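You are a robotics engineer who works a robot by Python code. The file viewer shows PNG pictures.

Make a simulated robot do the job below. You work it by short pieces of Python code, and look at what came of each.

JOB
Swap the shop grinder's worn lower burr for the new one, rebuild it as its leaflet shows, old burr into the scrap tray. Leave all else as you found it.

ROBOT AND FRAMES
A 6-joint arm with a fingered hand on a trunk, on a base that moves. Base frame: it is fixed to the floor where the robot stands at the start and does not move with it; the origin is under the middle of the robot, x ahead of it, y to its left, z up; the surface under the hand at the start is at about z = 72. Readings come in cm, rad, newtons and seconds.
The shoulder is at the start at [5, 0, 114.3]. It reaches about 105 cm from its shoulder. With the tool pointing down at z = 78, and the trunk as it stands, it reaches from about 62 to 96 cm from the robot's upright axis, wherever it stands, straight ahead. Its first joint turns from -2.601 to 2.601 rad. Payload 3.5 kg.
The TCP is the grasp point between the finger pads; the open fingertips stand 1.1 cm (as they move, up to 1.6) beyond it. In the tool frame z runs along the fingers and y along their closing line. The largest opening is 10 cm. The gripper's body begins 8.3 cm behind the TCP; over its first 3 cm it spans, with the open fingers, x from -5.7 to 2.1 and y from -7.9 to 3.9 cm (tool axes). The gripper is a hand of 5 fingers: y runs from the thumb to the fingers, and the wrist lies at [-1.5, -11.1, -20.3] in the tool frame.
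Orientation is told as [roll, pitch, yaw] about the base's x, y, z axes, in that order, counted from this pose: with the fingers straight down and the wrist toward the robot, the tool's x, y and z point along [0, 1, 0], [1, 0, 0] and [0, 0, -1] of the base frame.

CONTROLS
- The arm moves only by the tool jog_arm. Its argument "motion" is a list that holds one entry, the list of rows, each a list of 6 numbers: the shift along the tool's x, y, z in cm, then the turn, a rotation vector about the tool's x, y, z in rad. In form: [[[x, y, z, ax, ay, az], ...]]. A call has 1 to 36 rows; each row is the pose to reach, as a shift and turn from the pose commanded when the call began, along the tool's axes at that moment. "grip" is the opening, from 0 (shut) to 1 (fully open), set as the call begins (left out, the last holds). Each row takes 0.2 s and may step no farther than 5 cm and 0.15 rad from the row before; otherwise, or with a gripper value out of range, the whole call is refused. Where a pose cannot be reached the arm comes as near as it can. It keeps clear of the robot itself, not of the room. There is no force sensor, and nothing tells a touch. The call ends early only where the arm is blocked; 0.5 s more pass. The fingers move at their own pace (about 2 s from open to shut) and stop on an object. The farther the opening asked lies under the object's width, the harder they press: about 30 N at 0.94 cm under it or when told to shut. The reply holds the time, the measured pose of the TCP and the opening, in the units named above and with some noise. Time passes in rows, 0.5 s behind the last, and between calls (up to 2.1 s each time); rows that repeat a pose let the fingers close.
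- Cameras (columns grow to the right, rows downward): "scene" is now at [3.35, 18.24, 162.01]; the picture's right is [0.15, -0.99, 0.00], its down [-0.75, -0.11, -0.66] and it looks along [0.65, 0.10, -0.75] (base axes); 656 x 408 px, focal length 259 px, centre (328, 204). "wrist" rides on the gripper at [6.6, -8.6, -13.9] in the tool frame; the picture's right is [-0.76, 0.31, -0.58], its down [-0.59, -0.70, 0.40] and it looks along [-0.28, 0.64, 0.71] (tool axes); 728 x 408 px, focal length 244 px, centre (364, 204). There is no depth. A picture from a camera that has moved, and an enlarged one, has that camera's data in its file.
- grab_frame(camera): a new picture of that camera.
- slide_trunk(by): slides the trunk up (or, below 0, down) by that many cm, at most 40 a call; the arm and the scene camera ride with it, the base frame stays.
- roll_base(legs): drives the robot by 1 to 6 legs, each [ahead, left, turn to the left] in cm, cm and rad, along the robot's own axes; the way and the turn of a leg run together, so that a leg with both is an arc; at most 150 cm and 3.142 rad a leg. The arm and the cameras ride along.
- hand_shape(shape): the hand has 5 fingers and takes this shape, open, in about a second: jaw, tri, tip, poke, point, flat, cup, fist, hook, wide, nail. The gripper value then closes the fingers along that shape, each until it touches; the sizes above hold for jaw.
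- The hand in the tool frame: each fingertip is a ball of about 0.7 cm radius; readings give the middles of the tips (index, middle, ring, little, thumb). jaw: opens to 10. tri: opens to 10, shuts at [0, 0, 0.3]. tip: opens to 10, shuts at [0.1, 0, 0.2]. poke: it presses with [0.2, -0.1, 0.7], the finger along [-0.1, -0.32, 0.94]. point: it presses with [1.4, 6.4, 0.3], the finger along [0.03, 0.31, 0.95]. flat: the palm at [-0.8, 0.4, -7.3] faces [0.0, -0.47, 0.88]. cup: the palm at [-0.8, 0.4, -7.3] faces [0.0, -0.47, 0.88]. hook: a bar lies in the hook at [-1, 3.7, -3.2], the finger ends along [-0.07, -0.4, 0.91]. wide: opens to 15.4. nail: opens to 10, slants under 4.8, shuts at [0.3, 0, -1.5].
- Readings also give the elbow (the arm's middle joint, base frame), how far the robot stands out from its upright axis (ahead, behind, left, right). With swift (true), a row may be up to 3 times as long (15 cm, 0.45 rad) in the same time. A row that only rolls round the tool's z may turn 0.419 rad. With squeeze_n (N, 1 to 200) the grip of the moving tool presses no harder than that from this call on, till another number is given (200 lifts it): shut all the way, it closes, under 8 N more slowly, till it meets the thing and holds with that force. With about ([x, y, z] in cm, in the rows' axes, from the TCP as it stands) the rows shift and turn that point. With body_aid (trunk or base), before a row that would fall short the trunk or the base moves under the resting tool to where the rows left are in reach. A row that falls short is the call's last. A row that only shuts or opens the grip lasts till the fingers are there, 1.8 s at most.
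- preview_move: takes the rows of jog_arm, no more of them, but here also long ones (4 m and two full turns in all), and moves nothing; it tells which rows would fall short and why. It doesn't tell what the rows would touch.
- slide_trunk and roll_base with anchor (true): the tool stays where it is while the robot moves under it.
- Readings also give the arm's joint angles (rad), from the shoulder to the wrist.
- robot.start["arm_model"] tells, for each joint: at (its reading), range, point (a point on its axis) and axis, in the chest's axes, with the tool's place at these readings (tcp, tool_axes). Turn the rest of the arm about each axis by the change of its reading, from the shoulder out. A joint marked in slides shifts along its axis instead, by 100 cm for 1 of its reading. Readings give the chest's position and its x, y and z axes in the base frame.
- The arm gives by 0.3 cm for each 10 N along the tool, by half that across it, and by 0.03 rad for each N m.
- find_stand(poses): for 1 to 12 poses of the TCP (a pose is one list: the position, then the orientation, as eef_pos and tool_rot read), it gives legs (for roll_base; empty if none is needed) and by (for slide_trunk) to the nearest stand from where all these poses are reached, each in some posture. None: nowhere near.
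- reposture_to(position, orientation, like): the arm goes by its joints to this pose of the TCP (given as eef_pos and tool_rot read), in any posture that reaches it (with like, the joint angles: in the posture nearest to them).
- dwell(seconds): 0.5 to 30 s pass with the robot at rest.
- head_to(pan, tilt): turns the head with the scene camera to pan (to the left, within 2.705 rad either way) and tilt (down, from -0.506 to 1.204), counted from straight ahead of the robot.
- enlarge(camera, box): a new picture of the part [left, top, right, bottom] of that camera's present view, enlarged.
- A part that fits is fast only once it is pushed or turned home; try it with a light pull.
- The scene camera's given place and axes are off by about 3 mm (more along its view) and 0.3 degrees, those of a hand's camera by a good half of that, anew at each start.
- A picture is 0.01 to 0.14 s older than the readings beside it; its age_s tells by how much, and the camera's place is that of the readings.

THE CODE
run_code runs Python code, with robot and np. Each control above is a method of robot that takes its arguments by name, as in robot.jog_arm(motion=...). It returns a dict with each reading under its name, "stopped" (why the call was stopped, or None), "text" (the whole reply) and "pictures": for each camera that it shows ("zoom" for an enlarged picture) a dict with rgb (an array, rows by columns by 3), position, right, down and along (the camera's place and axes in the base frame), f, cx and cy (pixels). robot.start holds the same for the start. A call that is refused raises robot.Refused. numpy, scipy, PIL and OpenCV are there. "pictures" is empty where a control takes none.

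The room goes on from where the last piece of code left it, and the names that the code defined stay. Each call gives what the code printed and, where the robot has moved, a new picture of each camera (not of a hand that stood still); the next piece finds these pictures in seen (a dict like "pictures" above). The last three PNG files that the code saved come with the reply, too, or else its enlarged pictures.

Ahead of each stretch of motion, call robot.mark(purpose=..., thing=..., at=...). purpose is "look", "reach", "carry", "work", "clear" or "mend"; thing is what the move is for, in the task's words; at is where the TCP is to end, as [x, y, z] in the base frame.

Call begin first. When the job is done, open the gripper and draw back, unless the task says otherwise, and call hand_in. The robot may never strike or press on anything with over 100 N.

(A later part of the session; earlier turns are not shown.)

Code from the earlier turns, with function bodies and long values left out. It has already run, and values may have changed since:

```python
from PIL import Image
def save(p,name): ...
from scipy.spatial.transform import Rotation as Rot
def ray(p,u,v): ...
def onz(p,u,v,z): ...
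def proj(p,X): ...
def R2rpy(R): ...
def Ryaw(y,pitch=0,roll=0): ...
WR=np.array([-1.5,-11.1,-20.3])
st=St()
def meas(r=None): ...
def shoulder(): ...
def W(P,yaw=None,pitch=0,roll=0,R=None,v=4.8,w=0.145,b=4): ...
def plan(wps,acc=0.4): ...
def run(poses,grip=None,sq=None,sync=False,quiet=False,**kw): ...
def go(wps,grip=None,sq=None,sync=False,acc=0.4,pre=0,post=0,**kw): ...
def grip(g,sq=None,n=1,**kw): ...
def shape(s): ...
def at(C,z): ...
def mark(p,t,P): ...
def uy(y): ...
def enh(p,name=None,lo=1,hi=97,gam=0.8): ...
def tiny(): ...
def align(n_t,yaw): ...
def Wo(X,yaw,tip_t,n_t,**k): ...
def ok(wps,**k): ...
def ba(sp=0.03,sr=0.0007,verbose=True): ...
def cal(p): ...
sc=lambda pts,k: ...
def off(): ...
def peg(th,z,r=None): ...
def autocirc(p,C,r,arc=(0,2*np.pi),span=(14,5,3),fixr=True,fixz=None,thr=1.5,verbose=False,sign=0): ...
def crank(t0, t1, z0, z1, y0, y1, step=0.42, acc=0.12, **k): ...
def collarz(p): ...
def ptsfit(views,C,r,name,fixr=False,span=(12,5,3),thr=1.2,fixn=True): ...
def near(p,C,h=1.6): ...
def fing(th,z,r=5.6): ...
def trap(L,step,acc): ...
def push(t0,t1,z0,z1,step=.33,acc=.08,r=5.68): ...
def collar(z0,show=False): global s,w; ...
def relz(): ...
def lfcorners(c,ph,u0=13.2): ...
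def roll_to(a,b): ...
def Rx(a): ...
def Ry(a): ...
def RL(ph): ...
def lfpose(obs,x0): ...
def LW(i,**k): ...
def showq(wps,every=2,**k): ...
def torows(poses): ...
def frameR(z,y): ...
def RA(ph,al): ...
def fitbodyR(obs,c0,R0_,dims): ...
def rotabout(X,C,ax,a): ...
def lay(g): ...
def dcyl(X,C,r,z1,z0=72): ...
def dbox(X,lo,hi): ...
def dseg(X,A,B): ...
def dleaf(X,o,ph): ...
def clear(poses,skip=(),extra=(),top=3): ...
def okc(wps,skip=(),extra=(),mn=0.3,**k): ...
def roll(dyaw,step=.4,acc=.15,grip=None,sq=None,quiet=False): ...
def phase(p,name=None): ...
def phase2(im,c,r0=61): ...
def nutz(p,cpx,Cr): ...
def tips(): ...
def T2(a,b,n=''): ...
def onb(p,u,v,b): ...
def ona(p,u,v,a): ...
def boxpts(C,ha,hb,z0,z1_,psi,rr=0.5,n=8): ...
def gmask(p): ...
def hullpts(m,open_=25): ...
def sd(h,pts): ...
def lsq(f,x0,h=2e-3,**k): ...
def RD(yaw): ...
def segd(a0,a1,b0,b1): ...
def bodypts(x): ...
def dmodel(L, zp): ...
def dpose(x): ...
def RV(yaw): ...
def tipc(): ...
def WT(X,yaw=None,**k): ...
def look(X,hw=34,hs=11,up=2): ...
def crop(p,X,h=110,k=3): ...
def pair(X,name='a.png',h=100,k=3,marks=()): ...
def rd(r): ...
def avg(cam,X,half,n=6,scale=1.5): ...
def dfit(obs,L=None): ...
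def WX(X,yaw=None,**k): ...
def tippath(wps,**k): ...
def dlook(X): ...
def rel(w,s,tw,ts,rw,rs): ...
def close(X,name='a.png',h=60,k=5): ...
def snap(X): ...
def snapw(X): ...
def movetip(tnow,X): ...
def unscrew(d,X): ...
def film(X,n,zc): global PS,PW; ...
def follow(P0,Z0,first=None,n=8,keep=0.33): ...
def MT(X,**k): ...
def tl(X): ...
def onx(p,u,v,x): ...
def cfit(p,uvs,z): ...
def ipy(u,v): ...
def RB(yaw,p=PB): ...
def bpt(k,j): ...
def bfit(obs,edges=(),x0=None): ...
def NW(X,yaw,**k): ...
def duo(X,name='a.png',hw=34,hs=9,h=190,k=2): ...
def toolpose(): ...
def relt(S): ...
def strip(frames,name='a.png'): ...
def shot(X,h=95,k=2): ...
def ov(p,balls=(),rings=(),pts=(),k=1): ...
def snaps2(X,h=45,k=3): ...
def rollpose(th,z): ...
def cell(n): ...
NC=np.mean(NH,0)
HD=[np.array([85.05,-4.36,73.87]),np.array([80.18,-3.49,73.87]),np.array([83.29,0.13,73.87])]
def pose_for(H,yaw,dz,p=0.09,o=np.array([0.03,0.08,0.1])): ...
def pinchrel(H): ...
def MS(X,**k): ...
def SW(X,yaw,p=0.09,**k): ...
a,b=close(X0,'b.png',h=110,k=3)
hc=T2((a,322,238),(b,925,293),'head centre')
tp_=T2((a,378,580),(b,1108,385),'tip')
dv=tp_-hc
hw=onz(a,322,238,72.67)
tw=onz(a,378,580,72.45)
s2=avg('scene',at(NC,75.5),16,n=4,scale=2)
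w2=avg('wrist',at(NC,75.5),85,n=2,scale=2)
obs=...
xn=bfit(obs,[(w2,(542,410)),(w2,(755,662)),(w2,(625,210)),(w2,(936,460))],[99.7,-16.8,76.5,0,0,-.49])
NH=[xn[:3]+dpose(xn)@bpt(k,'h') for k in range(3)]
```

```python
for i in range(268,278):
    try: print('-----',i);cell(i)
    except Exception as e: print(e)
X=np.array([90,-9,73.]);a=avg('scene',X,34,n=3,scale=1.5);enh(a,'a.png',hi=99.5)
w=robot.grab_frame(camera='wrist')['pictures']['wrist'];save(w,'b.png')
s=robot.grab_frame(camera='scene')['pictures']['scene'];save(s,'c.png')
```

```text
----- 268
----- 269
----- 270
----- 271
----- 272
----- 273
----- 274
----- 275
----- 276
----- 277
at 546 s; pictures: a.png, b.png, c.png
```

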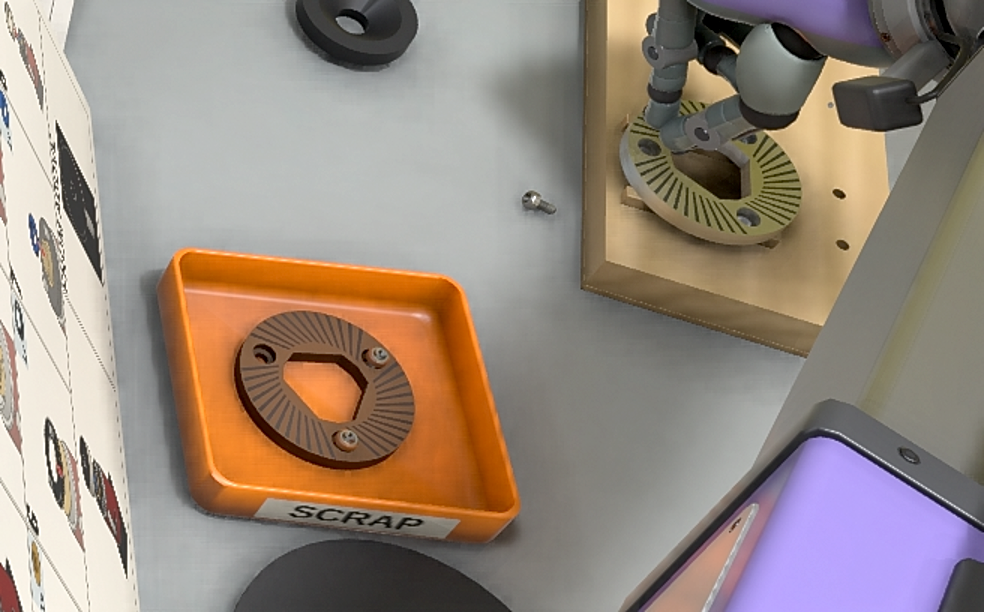

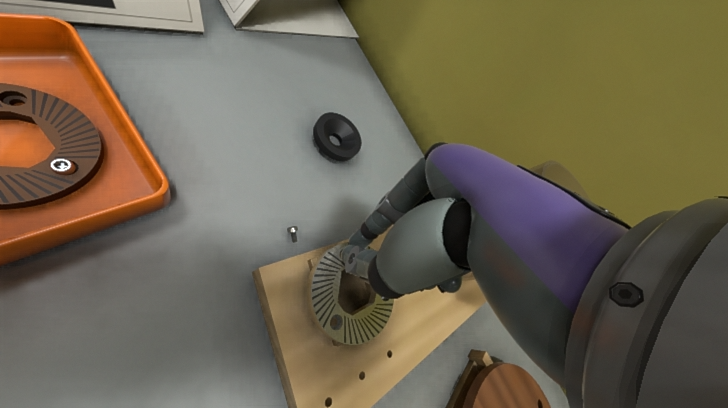

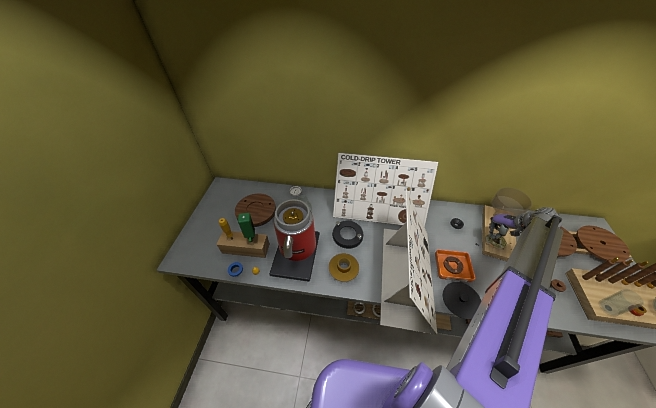

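```python
ON=np.array([0.04,0.08,0.1])
def npose(H,yaw,z):
    """nail pinch over head H, commanded TCP height z"""
    Rn=Ryaw(yaw);return at(H-0.35*Rn[:,0]-0.08*Rn[:,1]-ON,z)
H=HD[0];YN=0.89
T=npose(H,YN,73.65)
wps=[W(at(T,77.3)+[1.5,-1,0],yaw=YN,v=3.2,b=3),W(at(T,75),yaw=YN,v=1.5,b=1),W(T,yaw=YN,v=0.7)]
clear(plan(wps,0.3),skip=('table',));assert ok(wps,acc=0.3);print(len(plan(wps,0.3)))
mark('reach','burr screw',npose(H,YN,72.3))
shape('nail')
go(wps,grip=0.19,sq=12,acc=0.3);tips();pinchrel(H)
a,b=duo(H+[0,0,.6],hw=45,h=190,k=2)
```

```text
clear: [(('little', 'hopper'), 4.7, 1), (('palm', 'hopper'), 6.4, 1), (('knuck', 'hopper'), 7.9, 1)]
11
t 547.2 nail 9.81 [[-0.02, 5.35, 0.07], [-0.94, -1.14, -3.27], [-2.29, -1.73, -4.33], [-3.2, -1.72, -5.23], [0.05, -5.27, 0.48]] [99.37, -13.86, 78.89]
t 549.8 n 11 stop None pos [85.31 -4.78 73.86] rpy [-0.002, 0.004, 0.889] gap 1.85 err [ 0.078 -0.058  0.21 ] [-0.004  0.001 -0.001]
   tips [0.37, 1.73, -1.42] [-0.85, -1.19, -3.16] [0.25, -1.64, -1.51] gap 1.85
   index [-0.09  1.57 -1.4 ] thumb [-0.21 -1.8  -1.51]
at 550 s; pictures: scene, wrist, a.png
```

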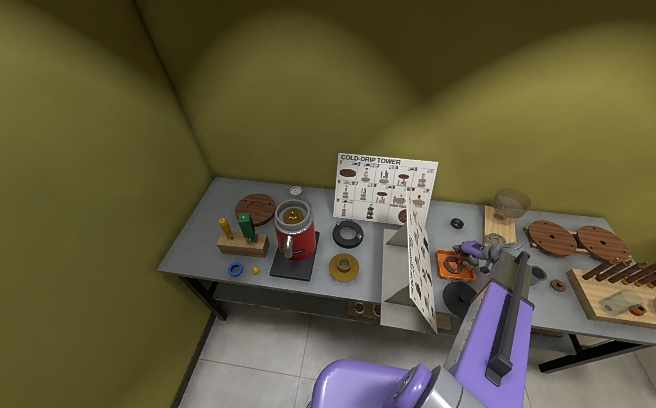

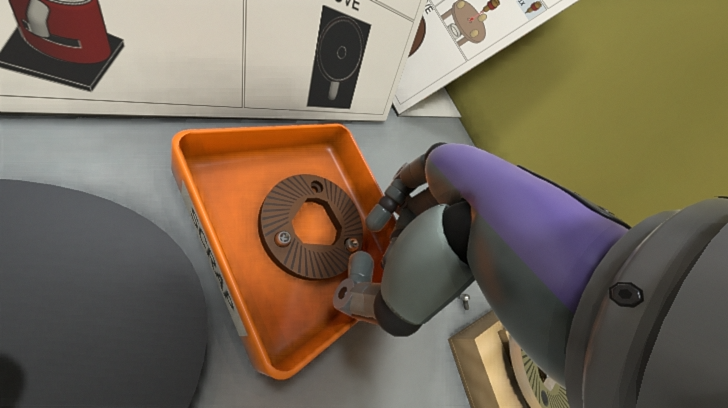

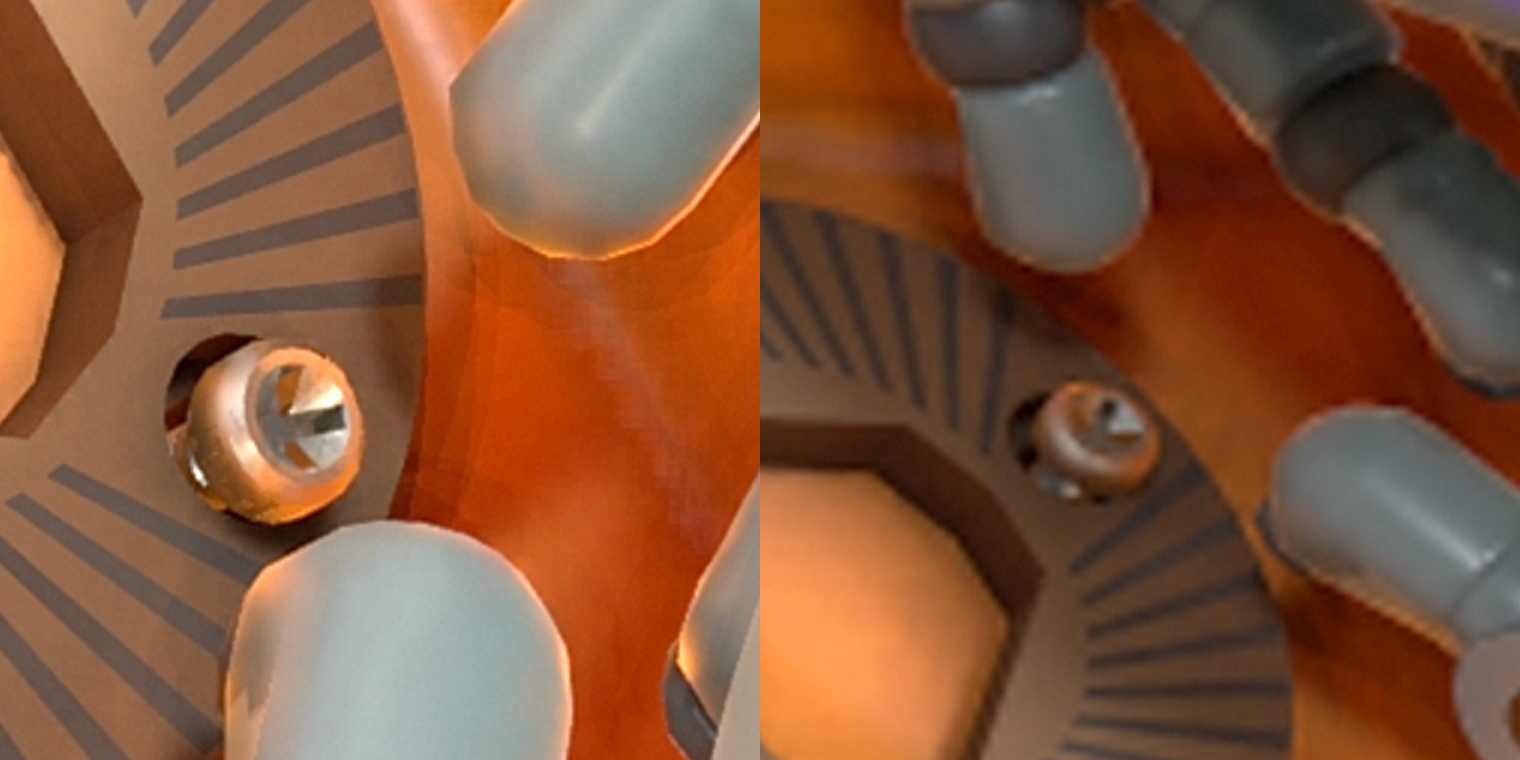

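```python
h_=T2((a,305,412),(b,1107,413),'head');Q=Ryaw(YN)
iv=Q.T@(T2((a,556,150),(b,1064,190),'index')-h_);tv=Q.T@(T2((a,398,685),(b,1350,485),'thumb')-h_);print(np.round(iv,2),np.round(tv,2))
P,R=meas();ft=np.array(st.last['fingertips'])
M=P+R@((ft[0]+ft[4])/2)
A_=avg('wrist',M,45,n=3,scale=1.5);B_=avg('scene',M,10,n=5,scale=1.5)
Image.fromarray(ov(A_,balls=[(P+R@ft[0],.6),(P+R@ft[4],.72)],rings=[(H,.3)])).save('a.png');Image.fromarray(ov(B_,balls=[(P+R@ft[0],.6),(P+R@ft[4],.72)],rings=[(H,.3)])).save('b.png')
```

```text
head [85.08 -4.32 73.79] ab [ 80.84 -26.87  73.79] [0.03 0.03]
index [86.15 -3.38 75.07] ab [ 82.13 -26.25  75.07] [0.08 0.08]
thumb [84.39 -5.91 74.93] ab [ 79.75 -28.22  74.93] [0.02 0.02]
[-0.24  1.41 -1.28] [-0.46 -1.67 -1.14]
at 550 s; pictures: a.png, b.png
```

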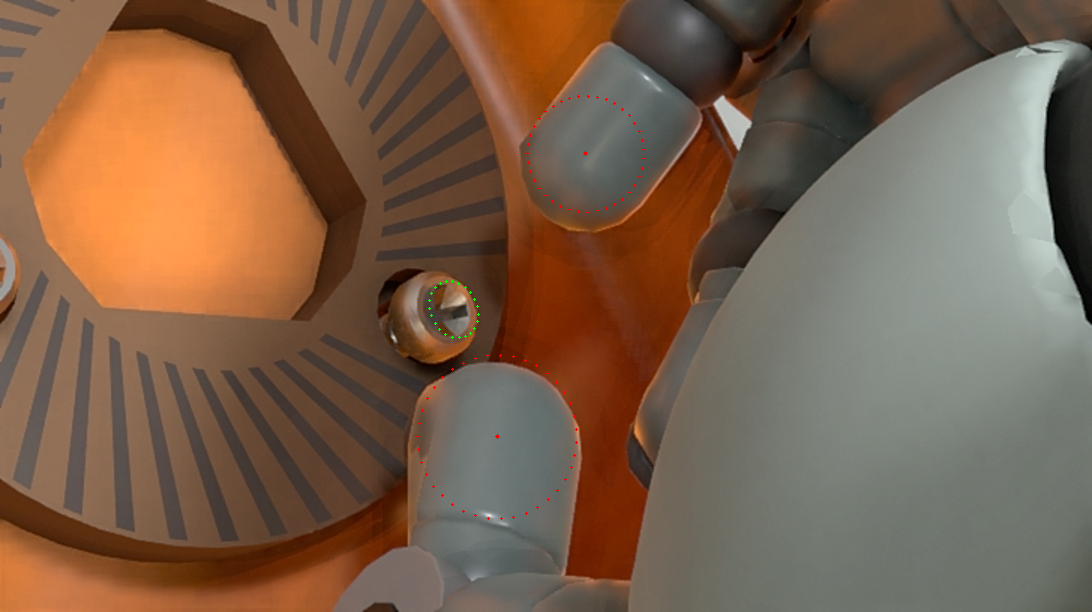

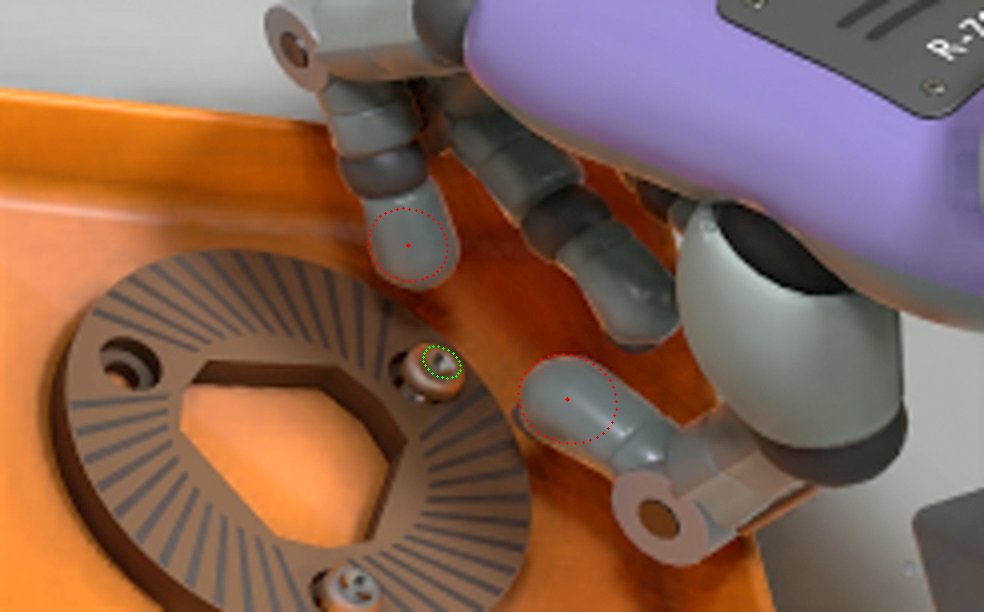

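```python
T=at(st.P+0.22*Q[:,0]+0.10*Q[:,1],72.25)
mark('reach','burr screw',T)
run([(at(T,z),st.R) for z in (73.2,72.7,72.4,72.25)]);pinchrel(H);tips()
grip(0,5,n=1);pinchrel(H);tips()
a,b=duo(H,hw=45,h=190,k=2)
```

```text
t 551.1 n 4 stop None pos [85.23 -4.45 72.67] rpy [-0.001, 0.002, 0.891] gap 1.85 err [0.106 0.056 0.42 ] [-0.002  0.     0.001]
   index [ 0.08  1.66 -0.17] thumb [ 0.05 -1.59 -0.31]
   tips [0.28, 1.61, -1.37] [-0.82, -1.15, -3.25] [0.25, -1.64, -1.51] gap 1.85
t 552.5 n 1 stop None pos [85.21 -4.47 72.63] rpy [-0.001, 0.002, 0.891] gap 0.26 err [0.086 0.036 0.38 ] [-0.002  0.     0.001]
   index [ 0.37  0.7  -0.41] thumb [ 0.1  -0.94 -0.36]
   tips [0.56, 0.68, -1.65] [-0.75, -1.28, -3.63] [0.29, -0.96, -1.6] gap 0.26
at 552 s; pictures: scene, wrist, a.png
```

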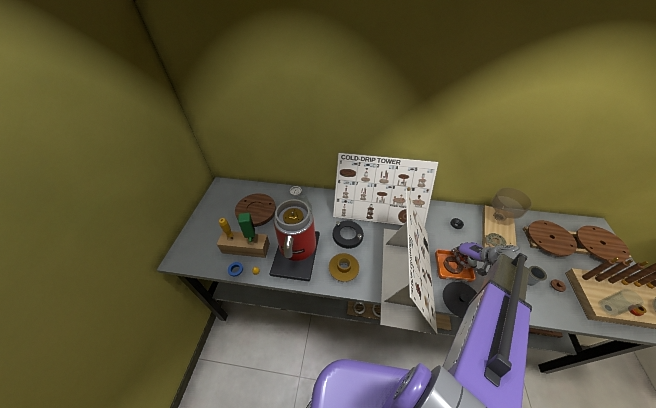

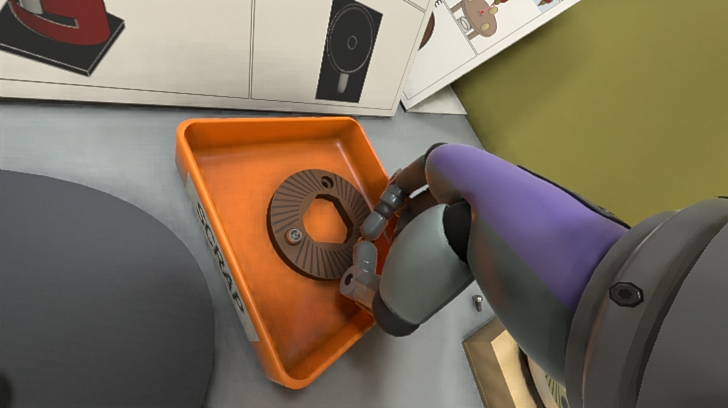

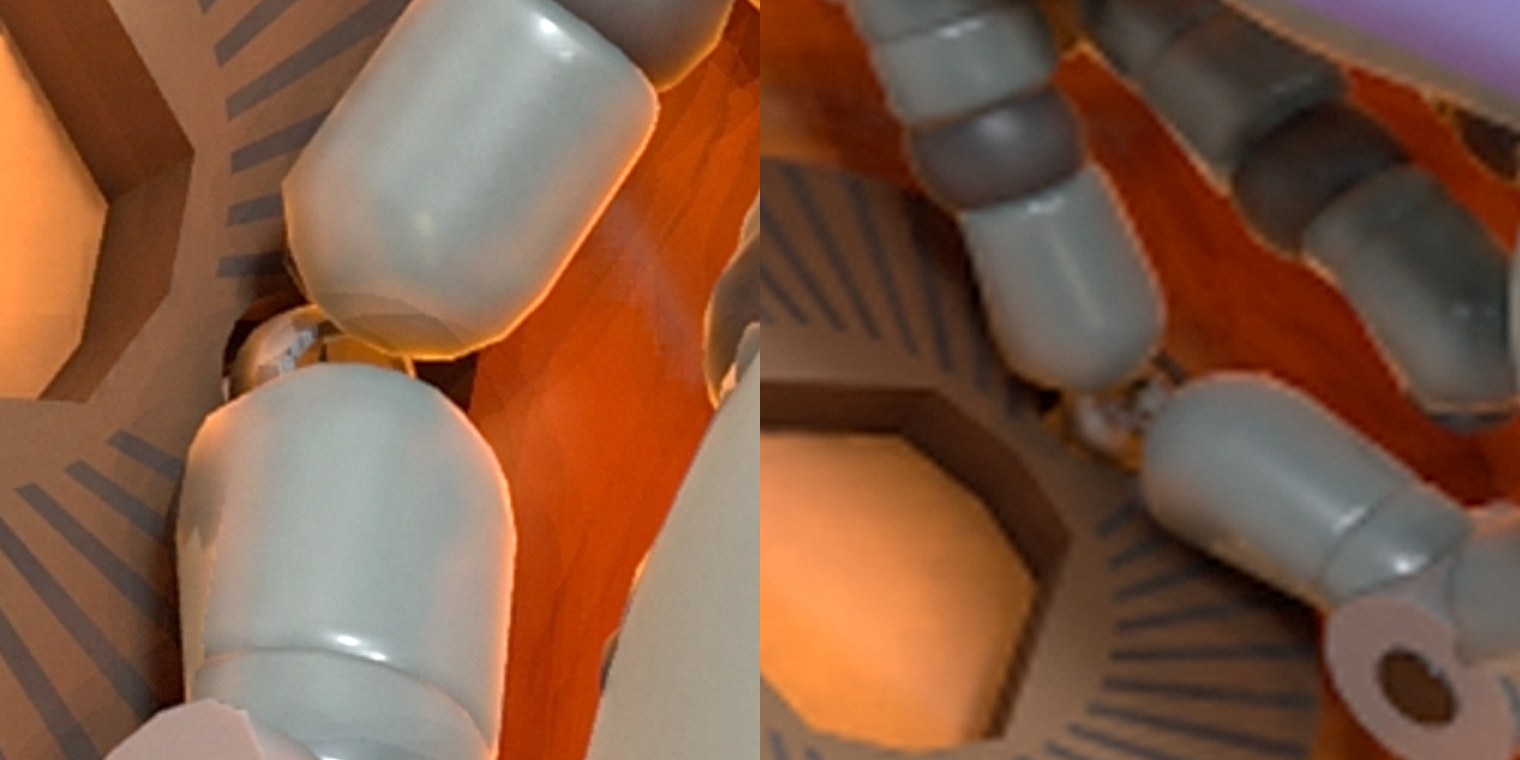

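```python
P0=st.P.copy();mark('carry','burr screw',P0+[0,0,2.6])
run([(P0+[0,0,z],st.R) for z in (.5,1.1,1.85,2.6)]);pinchrel(H);tips()
a,b=duo(H+[0,0,1.3],hw=45,h=190,k=2)
```

```text
t 553.7 n 4 stop None pos [85.12 -4.49 75.  ] rpy [0.001, 0.004, 0.891] gap 0.03 err [-0.004  0.016  0.15 ] [-0.002  0.003  0.001]
   index [ 0.42  0.63 -2.78] thumb [ 0.12 -1.1  -2.65]
   tips [0.56, 0.68, -1.65] [-0.74, -1.53, -4.26] [0.26, -1.05, -1.52] gap 0.03
at 554 s; pictures: scene, wrist, a.png
```

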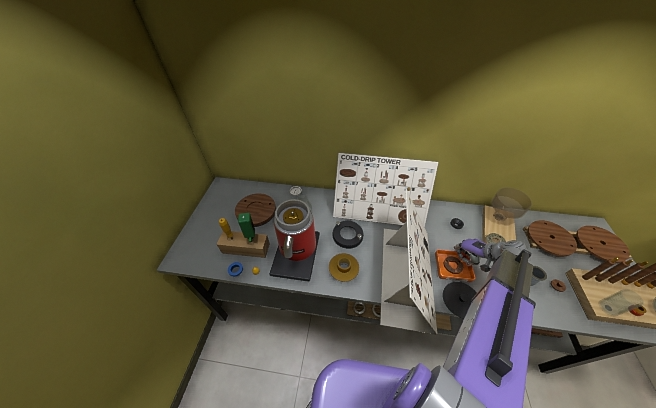

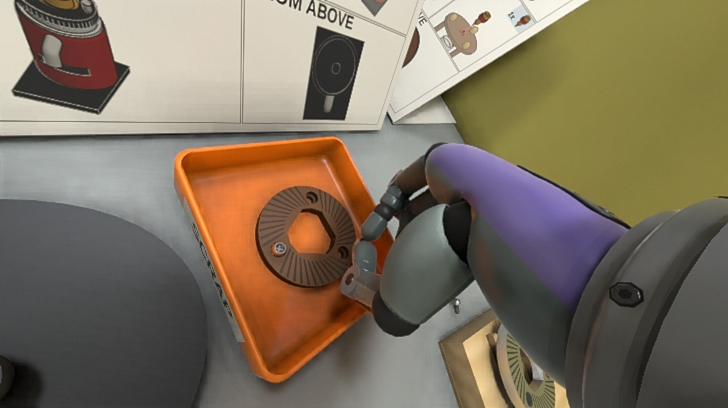

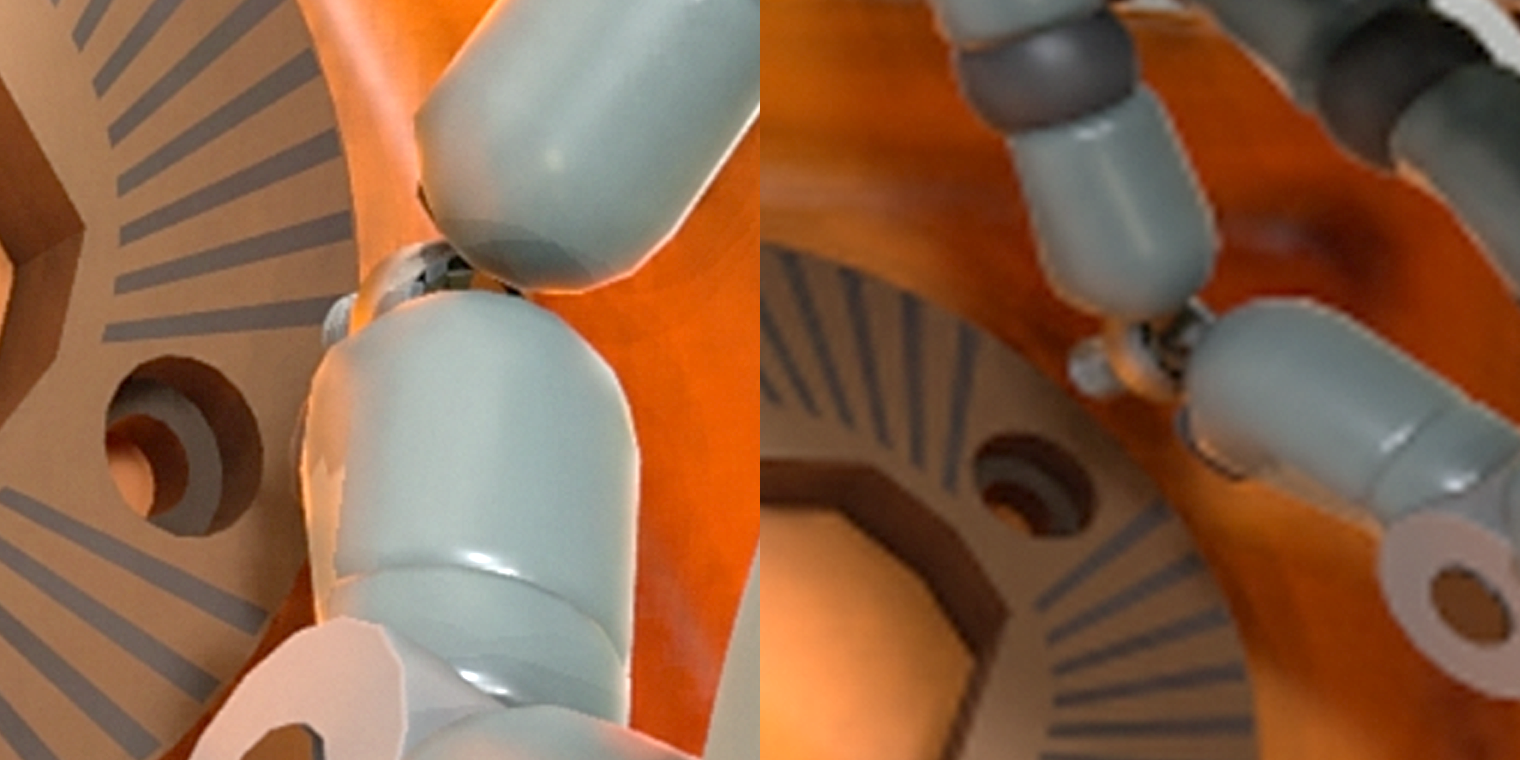

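```python
P,R=meas();M=P+R@np.array([.3,-.15,-.6])
a,b=close(M,'b.png',h=75,k=5)
for d in ([0,0,0],[0,0,1.4]):
    X=np.array([85.08,-4.32,76.2])-d;print(proj(a,X),proj(b,X))
```

```text
[738.934 189.088] [1174.051  207.194]
[223.855 436.613] [1012.047  415.705]
at 554 s; pictures: b.png
```

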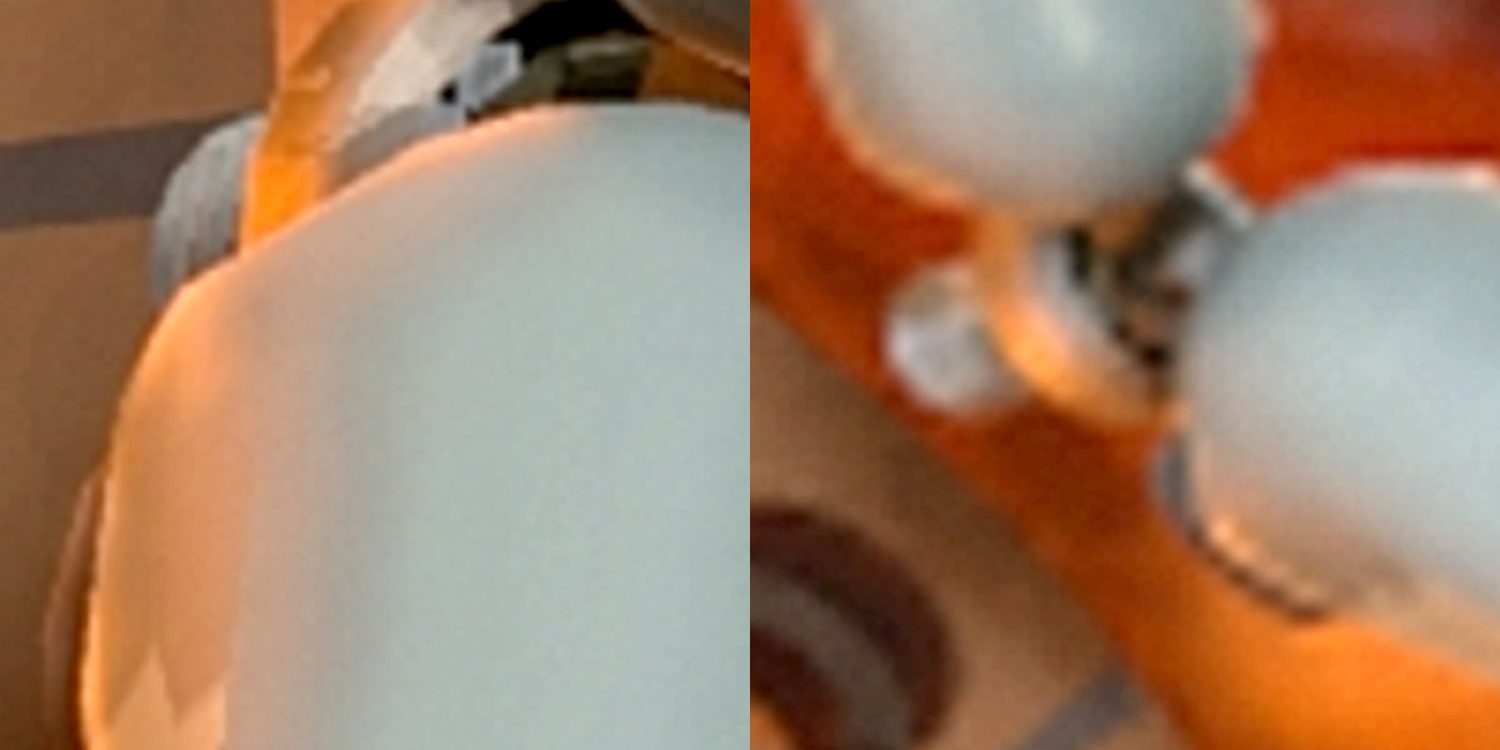

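```python
h_=T2((a,575,125),(b,1140,275),'head');t_=T2((a,262,258),(b,957,338),'tip');dv=t_-h_;print(dv,np.linalg.norm(dv),R.T@(h_-P),R.T@(t_-P))
print(h_-np.array([85.08,-4.32,73.79])-(P-np.array([85.21,-4.47,72.63])))
for Y in (0.89,0.6,0.3,0.0):
    for k in range(3):
        Pe=at(NH[k],75.9);print(Y,k,round(float(np.linalg.norm(Pe+Ryaw(Y)@WR-shoulder())),1),end=' | ')
    print()
tiny()
```

```text
head [84.71 -4.22 76.29] ab [ 80.51 -26.68  76.29] [0.01 0.01]
tip [85.15 -4.08 74.96] ab [ 80.98 -26.66  74.96] [0.03 0.03]
[ 0.441  0.147 -1.336] 1.4147122249573172 [ 0.486 -0.052 -1.293] [0.234 0.345 0.041]
[-0.277  0.118  0.134]
0.89 0 85.1 | 0.89 1 81.0 | 0.89 2 81.3 | 
0.6 0 82.1 | 0.6 1 78.0 | 0.6 2 78.4 | 
0.3 0 79.5 | 0.3 1 75.3 | 0.3 2 75.8 | 
0.0 0 77.5 | 0.0 1 73.3 | 0.0 2 74.0 |
at 554 s; pictures: t.png
```

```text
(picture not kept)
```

```python
STIP=R.T@(t_-P);SD=R.T@dv/np.linalg.norm(dv)
def RU(yaw,frac):
    """hand orientation that takes away this fraction of the screw's lean"""
    ax=np.cross(SD,[0,0,1.]);return Ryaw(yaw)@Rot.from_rotvec(ax/np.linalg.norm(ax)*np.arcsin(np.linalg.norm(ax))*frac).as_matrix()
def SW(X,Rr,**k): return W(np.array(X)-Rr@STIP-ON,R=Rr,**k)
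N0=NH[0]
for Y in (0.3,0.2,0.1,0.0,-0.1,-0.2):
    Rr=RU(Y,0.6);L=np.linalg.norm(SW(at(N0,75.7),Rr)['P']+Rr@WR-shoulder());print(Y,L,Rr@SD)
    if L<80.0: break
wps=[SW(t_+[1.5,-1,3.3],RU(0.8,0.1),v=2,b=3),SW(at(N0,78.8)+[-1.5,1.2,0],Rr,v=4,b=2.2),SW(at(N0,76.9),Rr,v=1.3)]
clear(plan(wps,0.28),skip=('table',));assert ok(wps,acc=0.28)
mark('carry','burr screw',wps[-1]['P']-[0,0,1.1]);go(wps,acc=0.28);tips()
a,b=duo(at(N0,77.0),'b.png',hw=45,h=190,k=2)
```

```text
0.3 83.10017818711762 [ 0.13  -0.035 -0.991]
0.2 82.3408158052985 [ 0.126 -0.048 -0.991]
0.1 81.62496652815902 [ 0.121 -0.061 -0.991]
0.0 80.96102781291751 [ 0.114 -0.072 -0.991]
-0.1 80.3569978968054 [ 0.106 -0.083 -0.991]
-0.2 79.82033586443372 [ 0.097 -0.094 -0.991]
clear: [(('knuck', 'hopper'), 1.4, 13), (('palm', 'hopper'), 4.1, 13), (('tips', 'hopper'), 5.5, 13)]
t 556.7 n 13 stop None pos [102.   -18.43  77.01] rpy [0.106, 0.176, -0.19] gap 0.01 err [0.154 0.015 0.137] [-0.003  0.005  0.001]
   tips [0.56, 0.68, -1.65] [-0.74, -1.53, -4.26] [0.26, -1.05, -1.52] gap 0.01
at 557 s; pictures: scene, wrist, b.png
```

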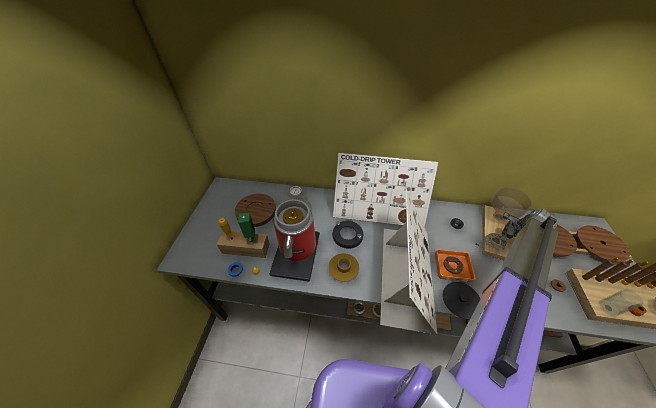

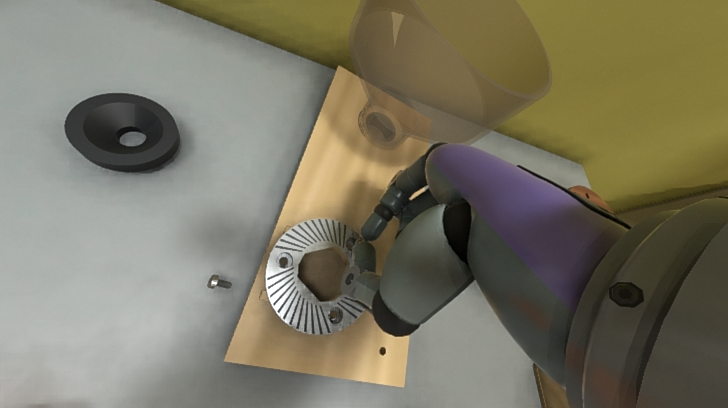

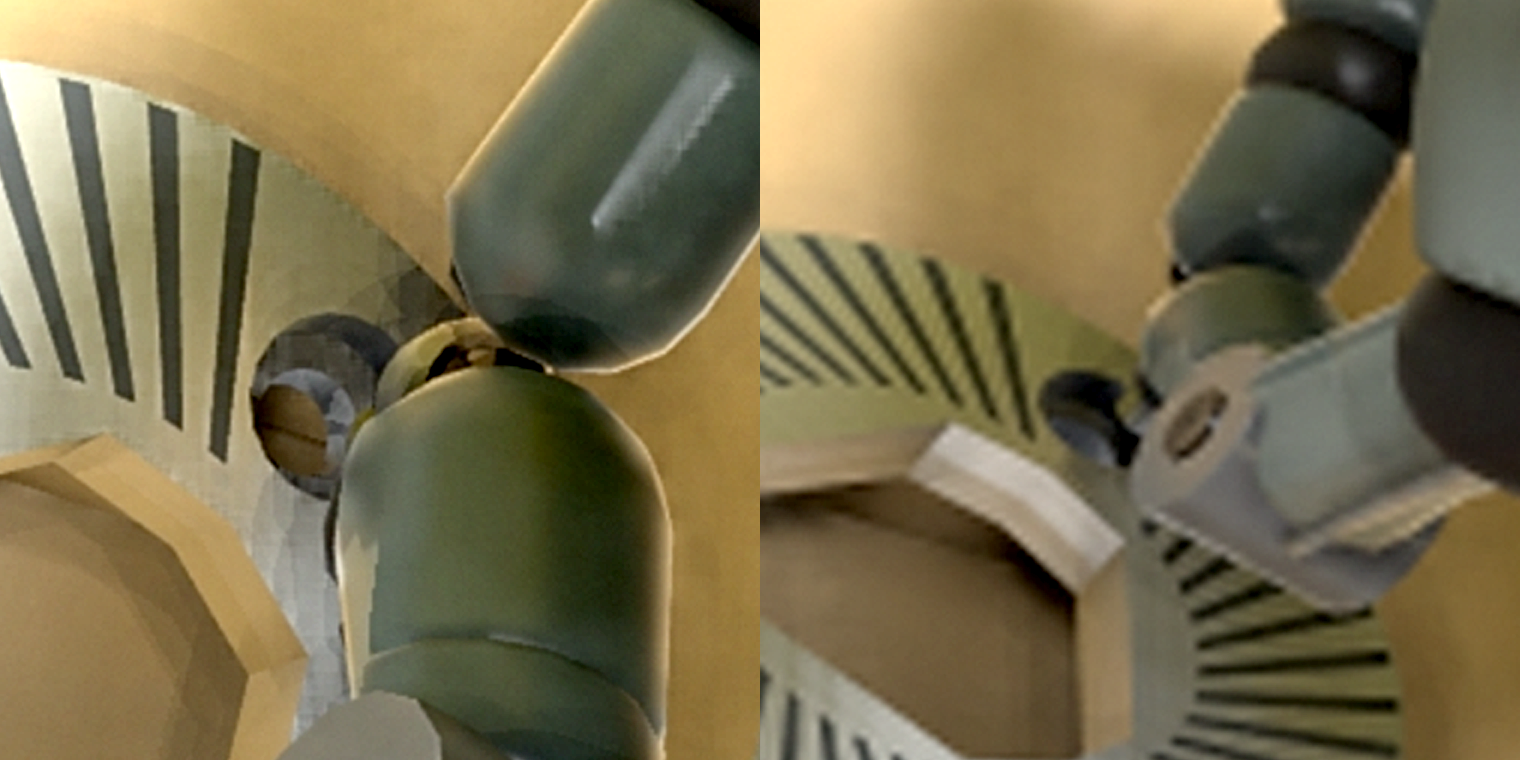

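```python
P,R=meas();X=at(N0,76.9)
hole=T2((a,328,403),(b,1092,418),'hole')
wA=avg('wrist',X,34,n=6);sA=avg('scene',X,11,n=10);a=crop(wA,X,60,6);b=crop(sA,X,60,6)
def loc(p):
    g=p['rgb'].astype(np.float32);l,h=np.percentile(g,0.5),np.percentile(g,88);return (np.clip((g-l)/(h-l),0,1)**0.7*255).astype(np.uint8)
Image.fromarray(np.hstack([loc(a),loc(b)])).save('b.png');b=dict(b);b['cx']+=720
for n,X_ in (('old tip',P+R@STIP),('old head',P+R@(STIP-1.41*SD)),('hole',hole)): print(n,np.round(X_,2),proj(a,X_),proj(b,X_))
```

```text
hole [102.26 -18.12  76.38] ab [ 93.71 -44.76  76.38] [0.04 0.04]
old tip [102.38 -18.26  76.93] [438.035 291.999] [1112.094  333.943]
old head [102.25 -18.12  78.33] [773.141 124.873] [1302.387   80.663]
hole [102.26 -18.12  76.38] [161.634 422.559] [966.286 456.017]
at 557 s; pictures: b.png
```

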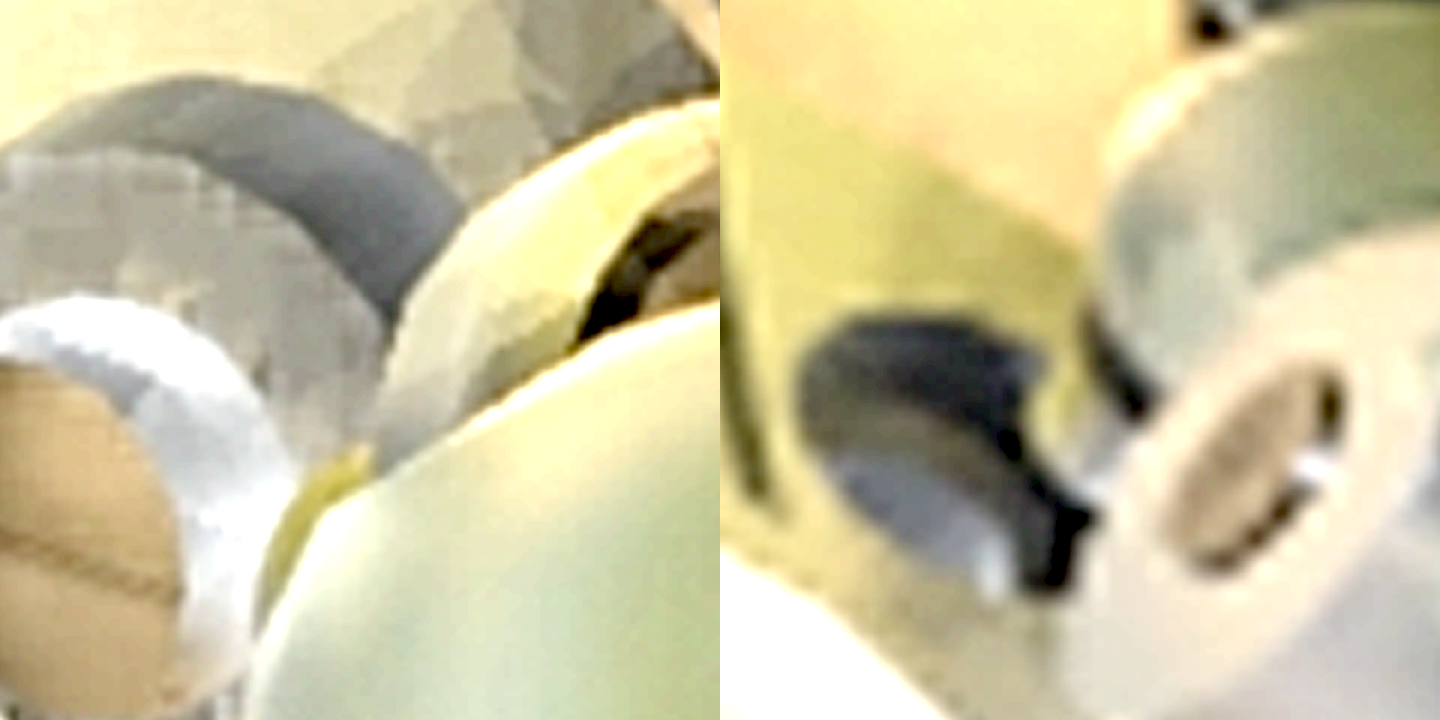

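```python
t2=T2((a,385,575),(b,1092,437),'tip');print('tip-hole',t2-hole,'tool',R.T@(t2-P))
o_,d_=ray(a,765,335)
q=o_-t2;bb=q@d_;disc=bb*bb-(q@q-1.41**2);h2=o_+d_*(-bb-np.sqrt(disc));print('head',h2,(t2-h2)/1.41,'tool',R.T@(h2-P),R.T@(t2-h2)/1.41);tiny()
```

```text
tip [102.   -18.27  76.89] ab [ 93.42 -44.83  76.89] [0.03 0.03]
tip-hole [-0.254 -0.147  0.51 ] tool [ 0.142 -0.006  0.142]
head [102.    -18.197  78.295] [ 0.001 -0.053 -0.999] tool [ 0.361 -0.268 -1.226] [-0.155  0.186  0.97 ]
at 557 s; pictures: t.png
```

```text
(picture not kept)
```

```python
P0=st.P+np.array([0.28,0.16,0]);mark('carry','burr screw',P0-[0,0,1.1])
run([(P0+[0,0,z],st.R) for z in (-.1,-.3,-.65,-.95,-1.1)]);tips()
Pn,Rn_=meas();print('tip-hole',Pn+Rn_@(R.T@(t2-P))-hole)
a,b=duo(at(N0,76.6),'b.png',hw=45,h=190,k=2)
```

```text
t 557.9 n 5 stop None pos [102.19 -18.24  75.92] rpy [0.105, 0.175, -0.188] gap 0.01 err [0.064 0.045 0.147] [-0.004  0.004  0.003]
   tips [0.56, 0.68, -1.65] [-0.81, -1.39, -4.22] [0.26, -1.05, -1.52] gap 0.01
tip-hole [-0.064  0.043 -0.58 ]
at 558 s; pictures: scene, wrist, b.png
```

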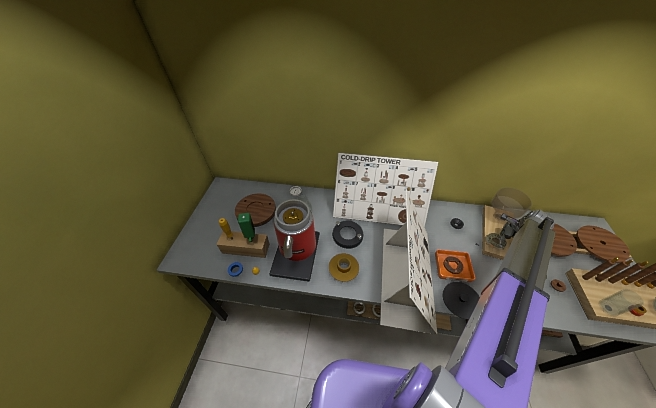

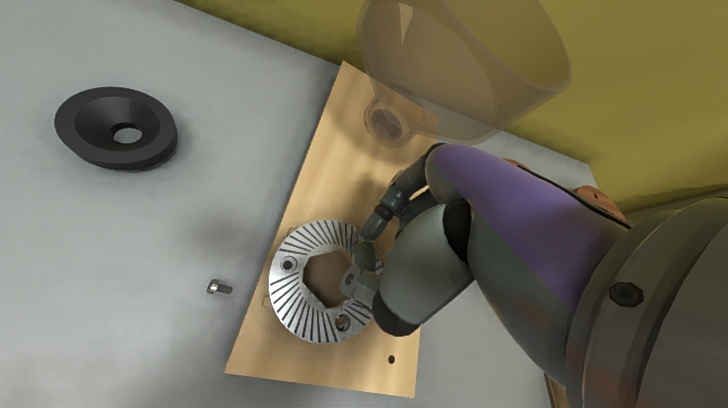

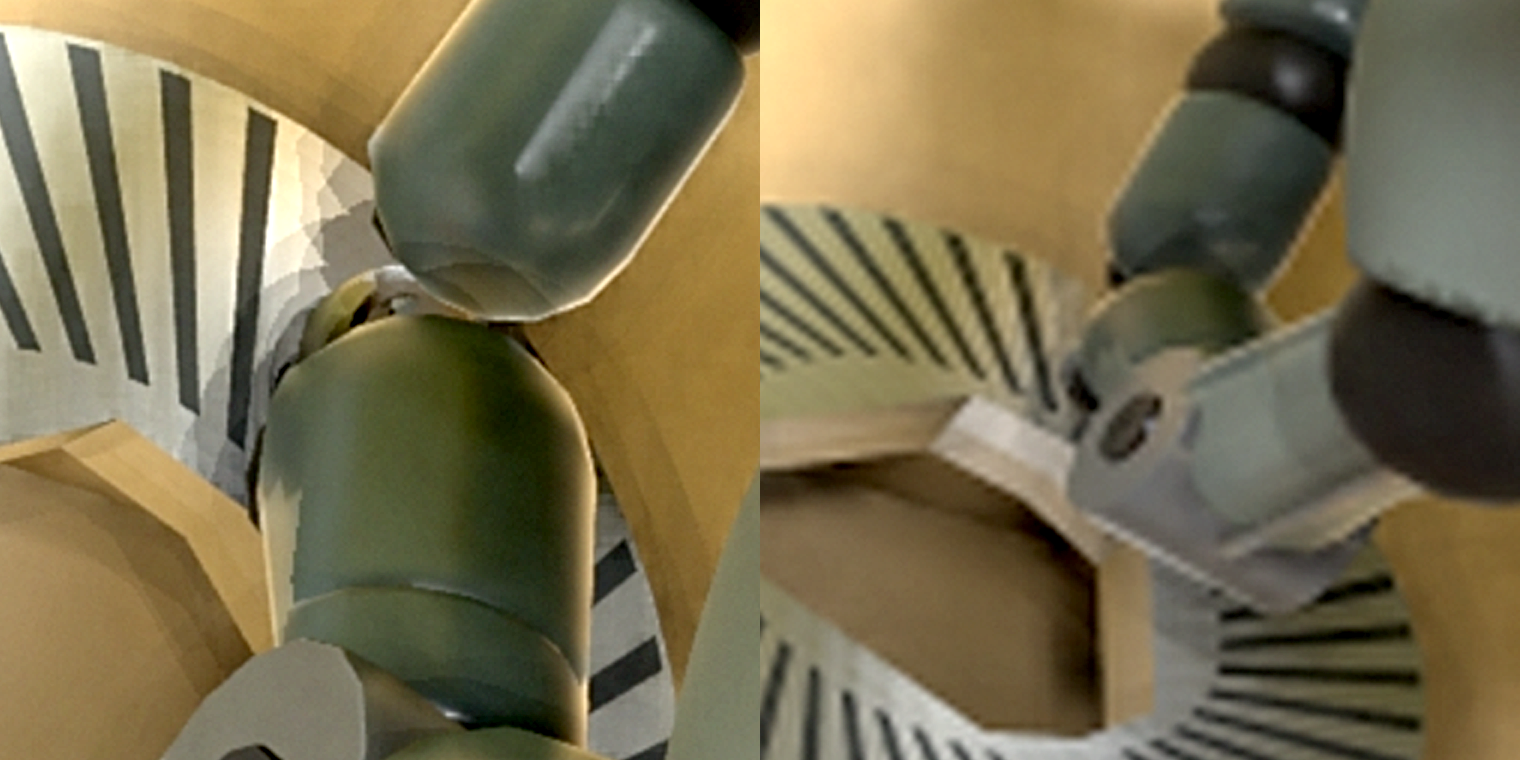

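```python
def npose(H,yaw,z):
    Rn=Ryaw(yaw);return at(H-0.30*Rn[:,0]+0.02*Rn[:,1]-ON,z)
mark('clear','burr screw',st.P+[0,0,2]);grip(0.17,n=1);tips()
a,b=duo(at(N0,76.6),'b.png',hw=45,h=190,k=2)
H=HD[1]+[0.03,0.04,-.08];YN=-1.0
T=npose(H,YN,73.55)
wps=[W(st.P+[-.8,.5,2.4],v=1.8,b=2.2),W(at(T,77)+[2,-1,0],yaw=YN,v=4.2,b=3),W(at(T,74.8),yaw=YN,v=1.7,b=1),W(T,yaw=YN,v=0.7)]
clear(plan(wps,0.3),skip=('table',),top=5);print(ok(wps,acc=0.3),len(plan(wps,0.3)))
```

```text
t 559.5 n 1 stop None pos [102.19 -18.24  75.94] rpy [0.105, 0.175, -0.19] gap 1.76 err [0.064 0.045 0.167] [-0.004  0.004  0.001]
   tips [0.39, 1.6, -1.39] [-0.87, -1.18, -3.46] [0.31, -1.71, -1.45] gap 1.76
clear: [(('knuck', 'hopper'), 1.3, 1), (('arm', 'leafF'), 2.9, 13), (('palm', 'hopper'), 4.0, 1), (('cam', 'leafF'), 4.1, 13), (('wrist', 'leafF'), 4.9, 13)]
True 13
at 560 s; pictures: scene, wrist, b.png
```

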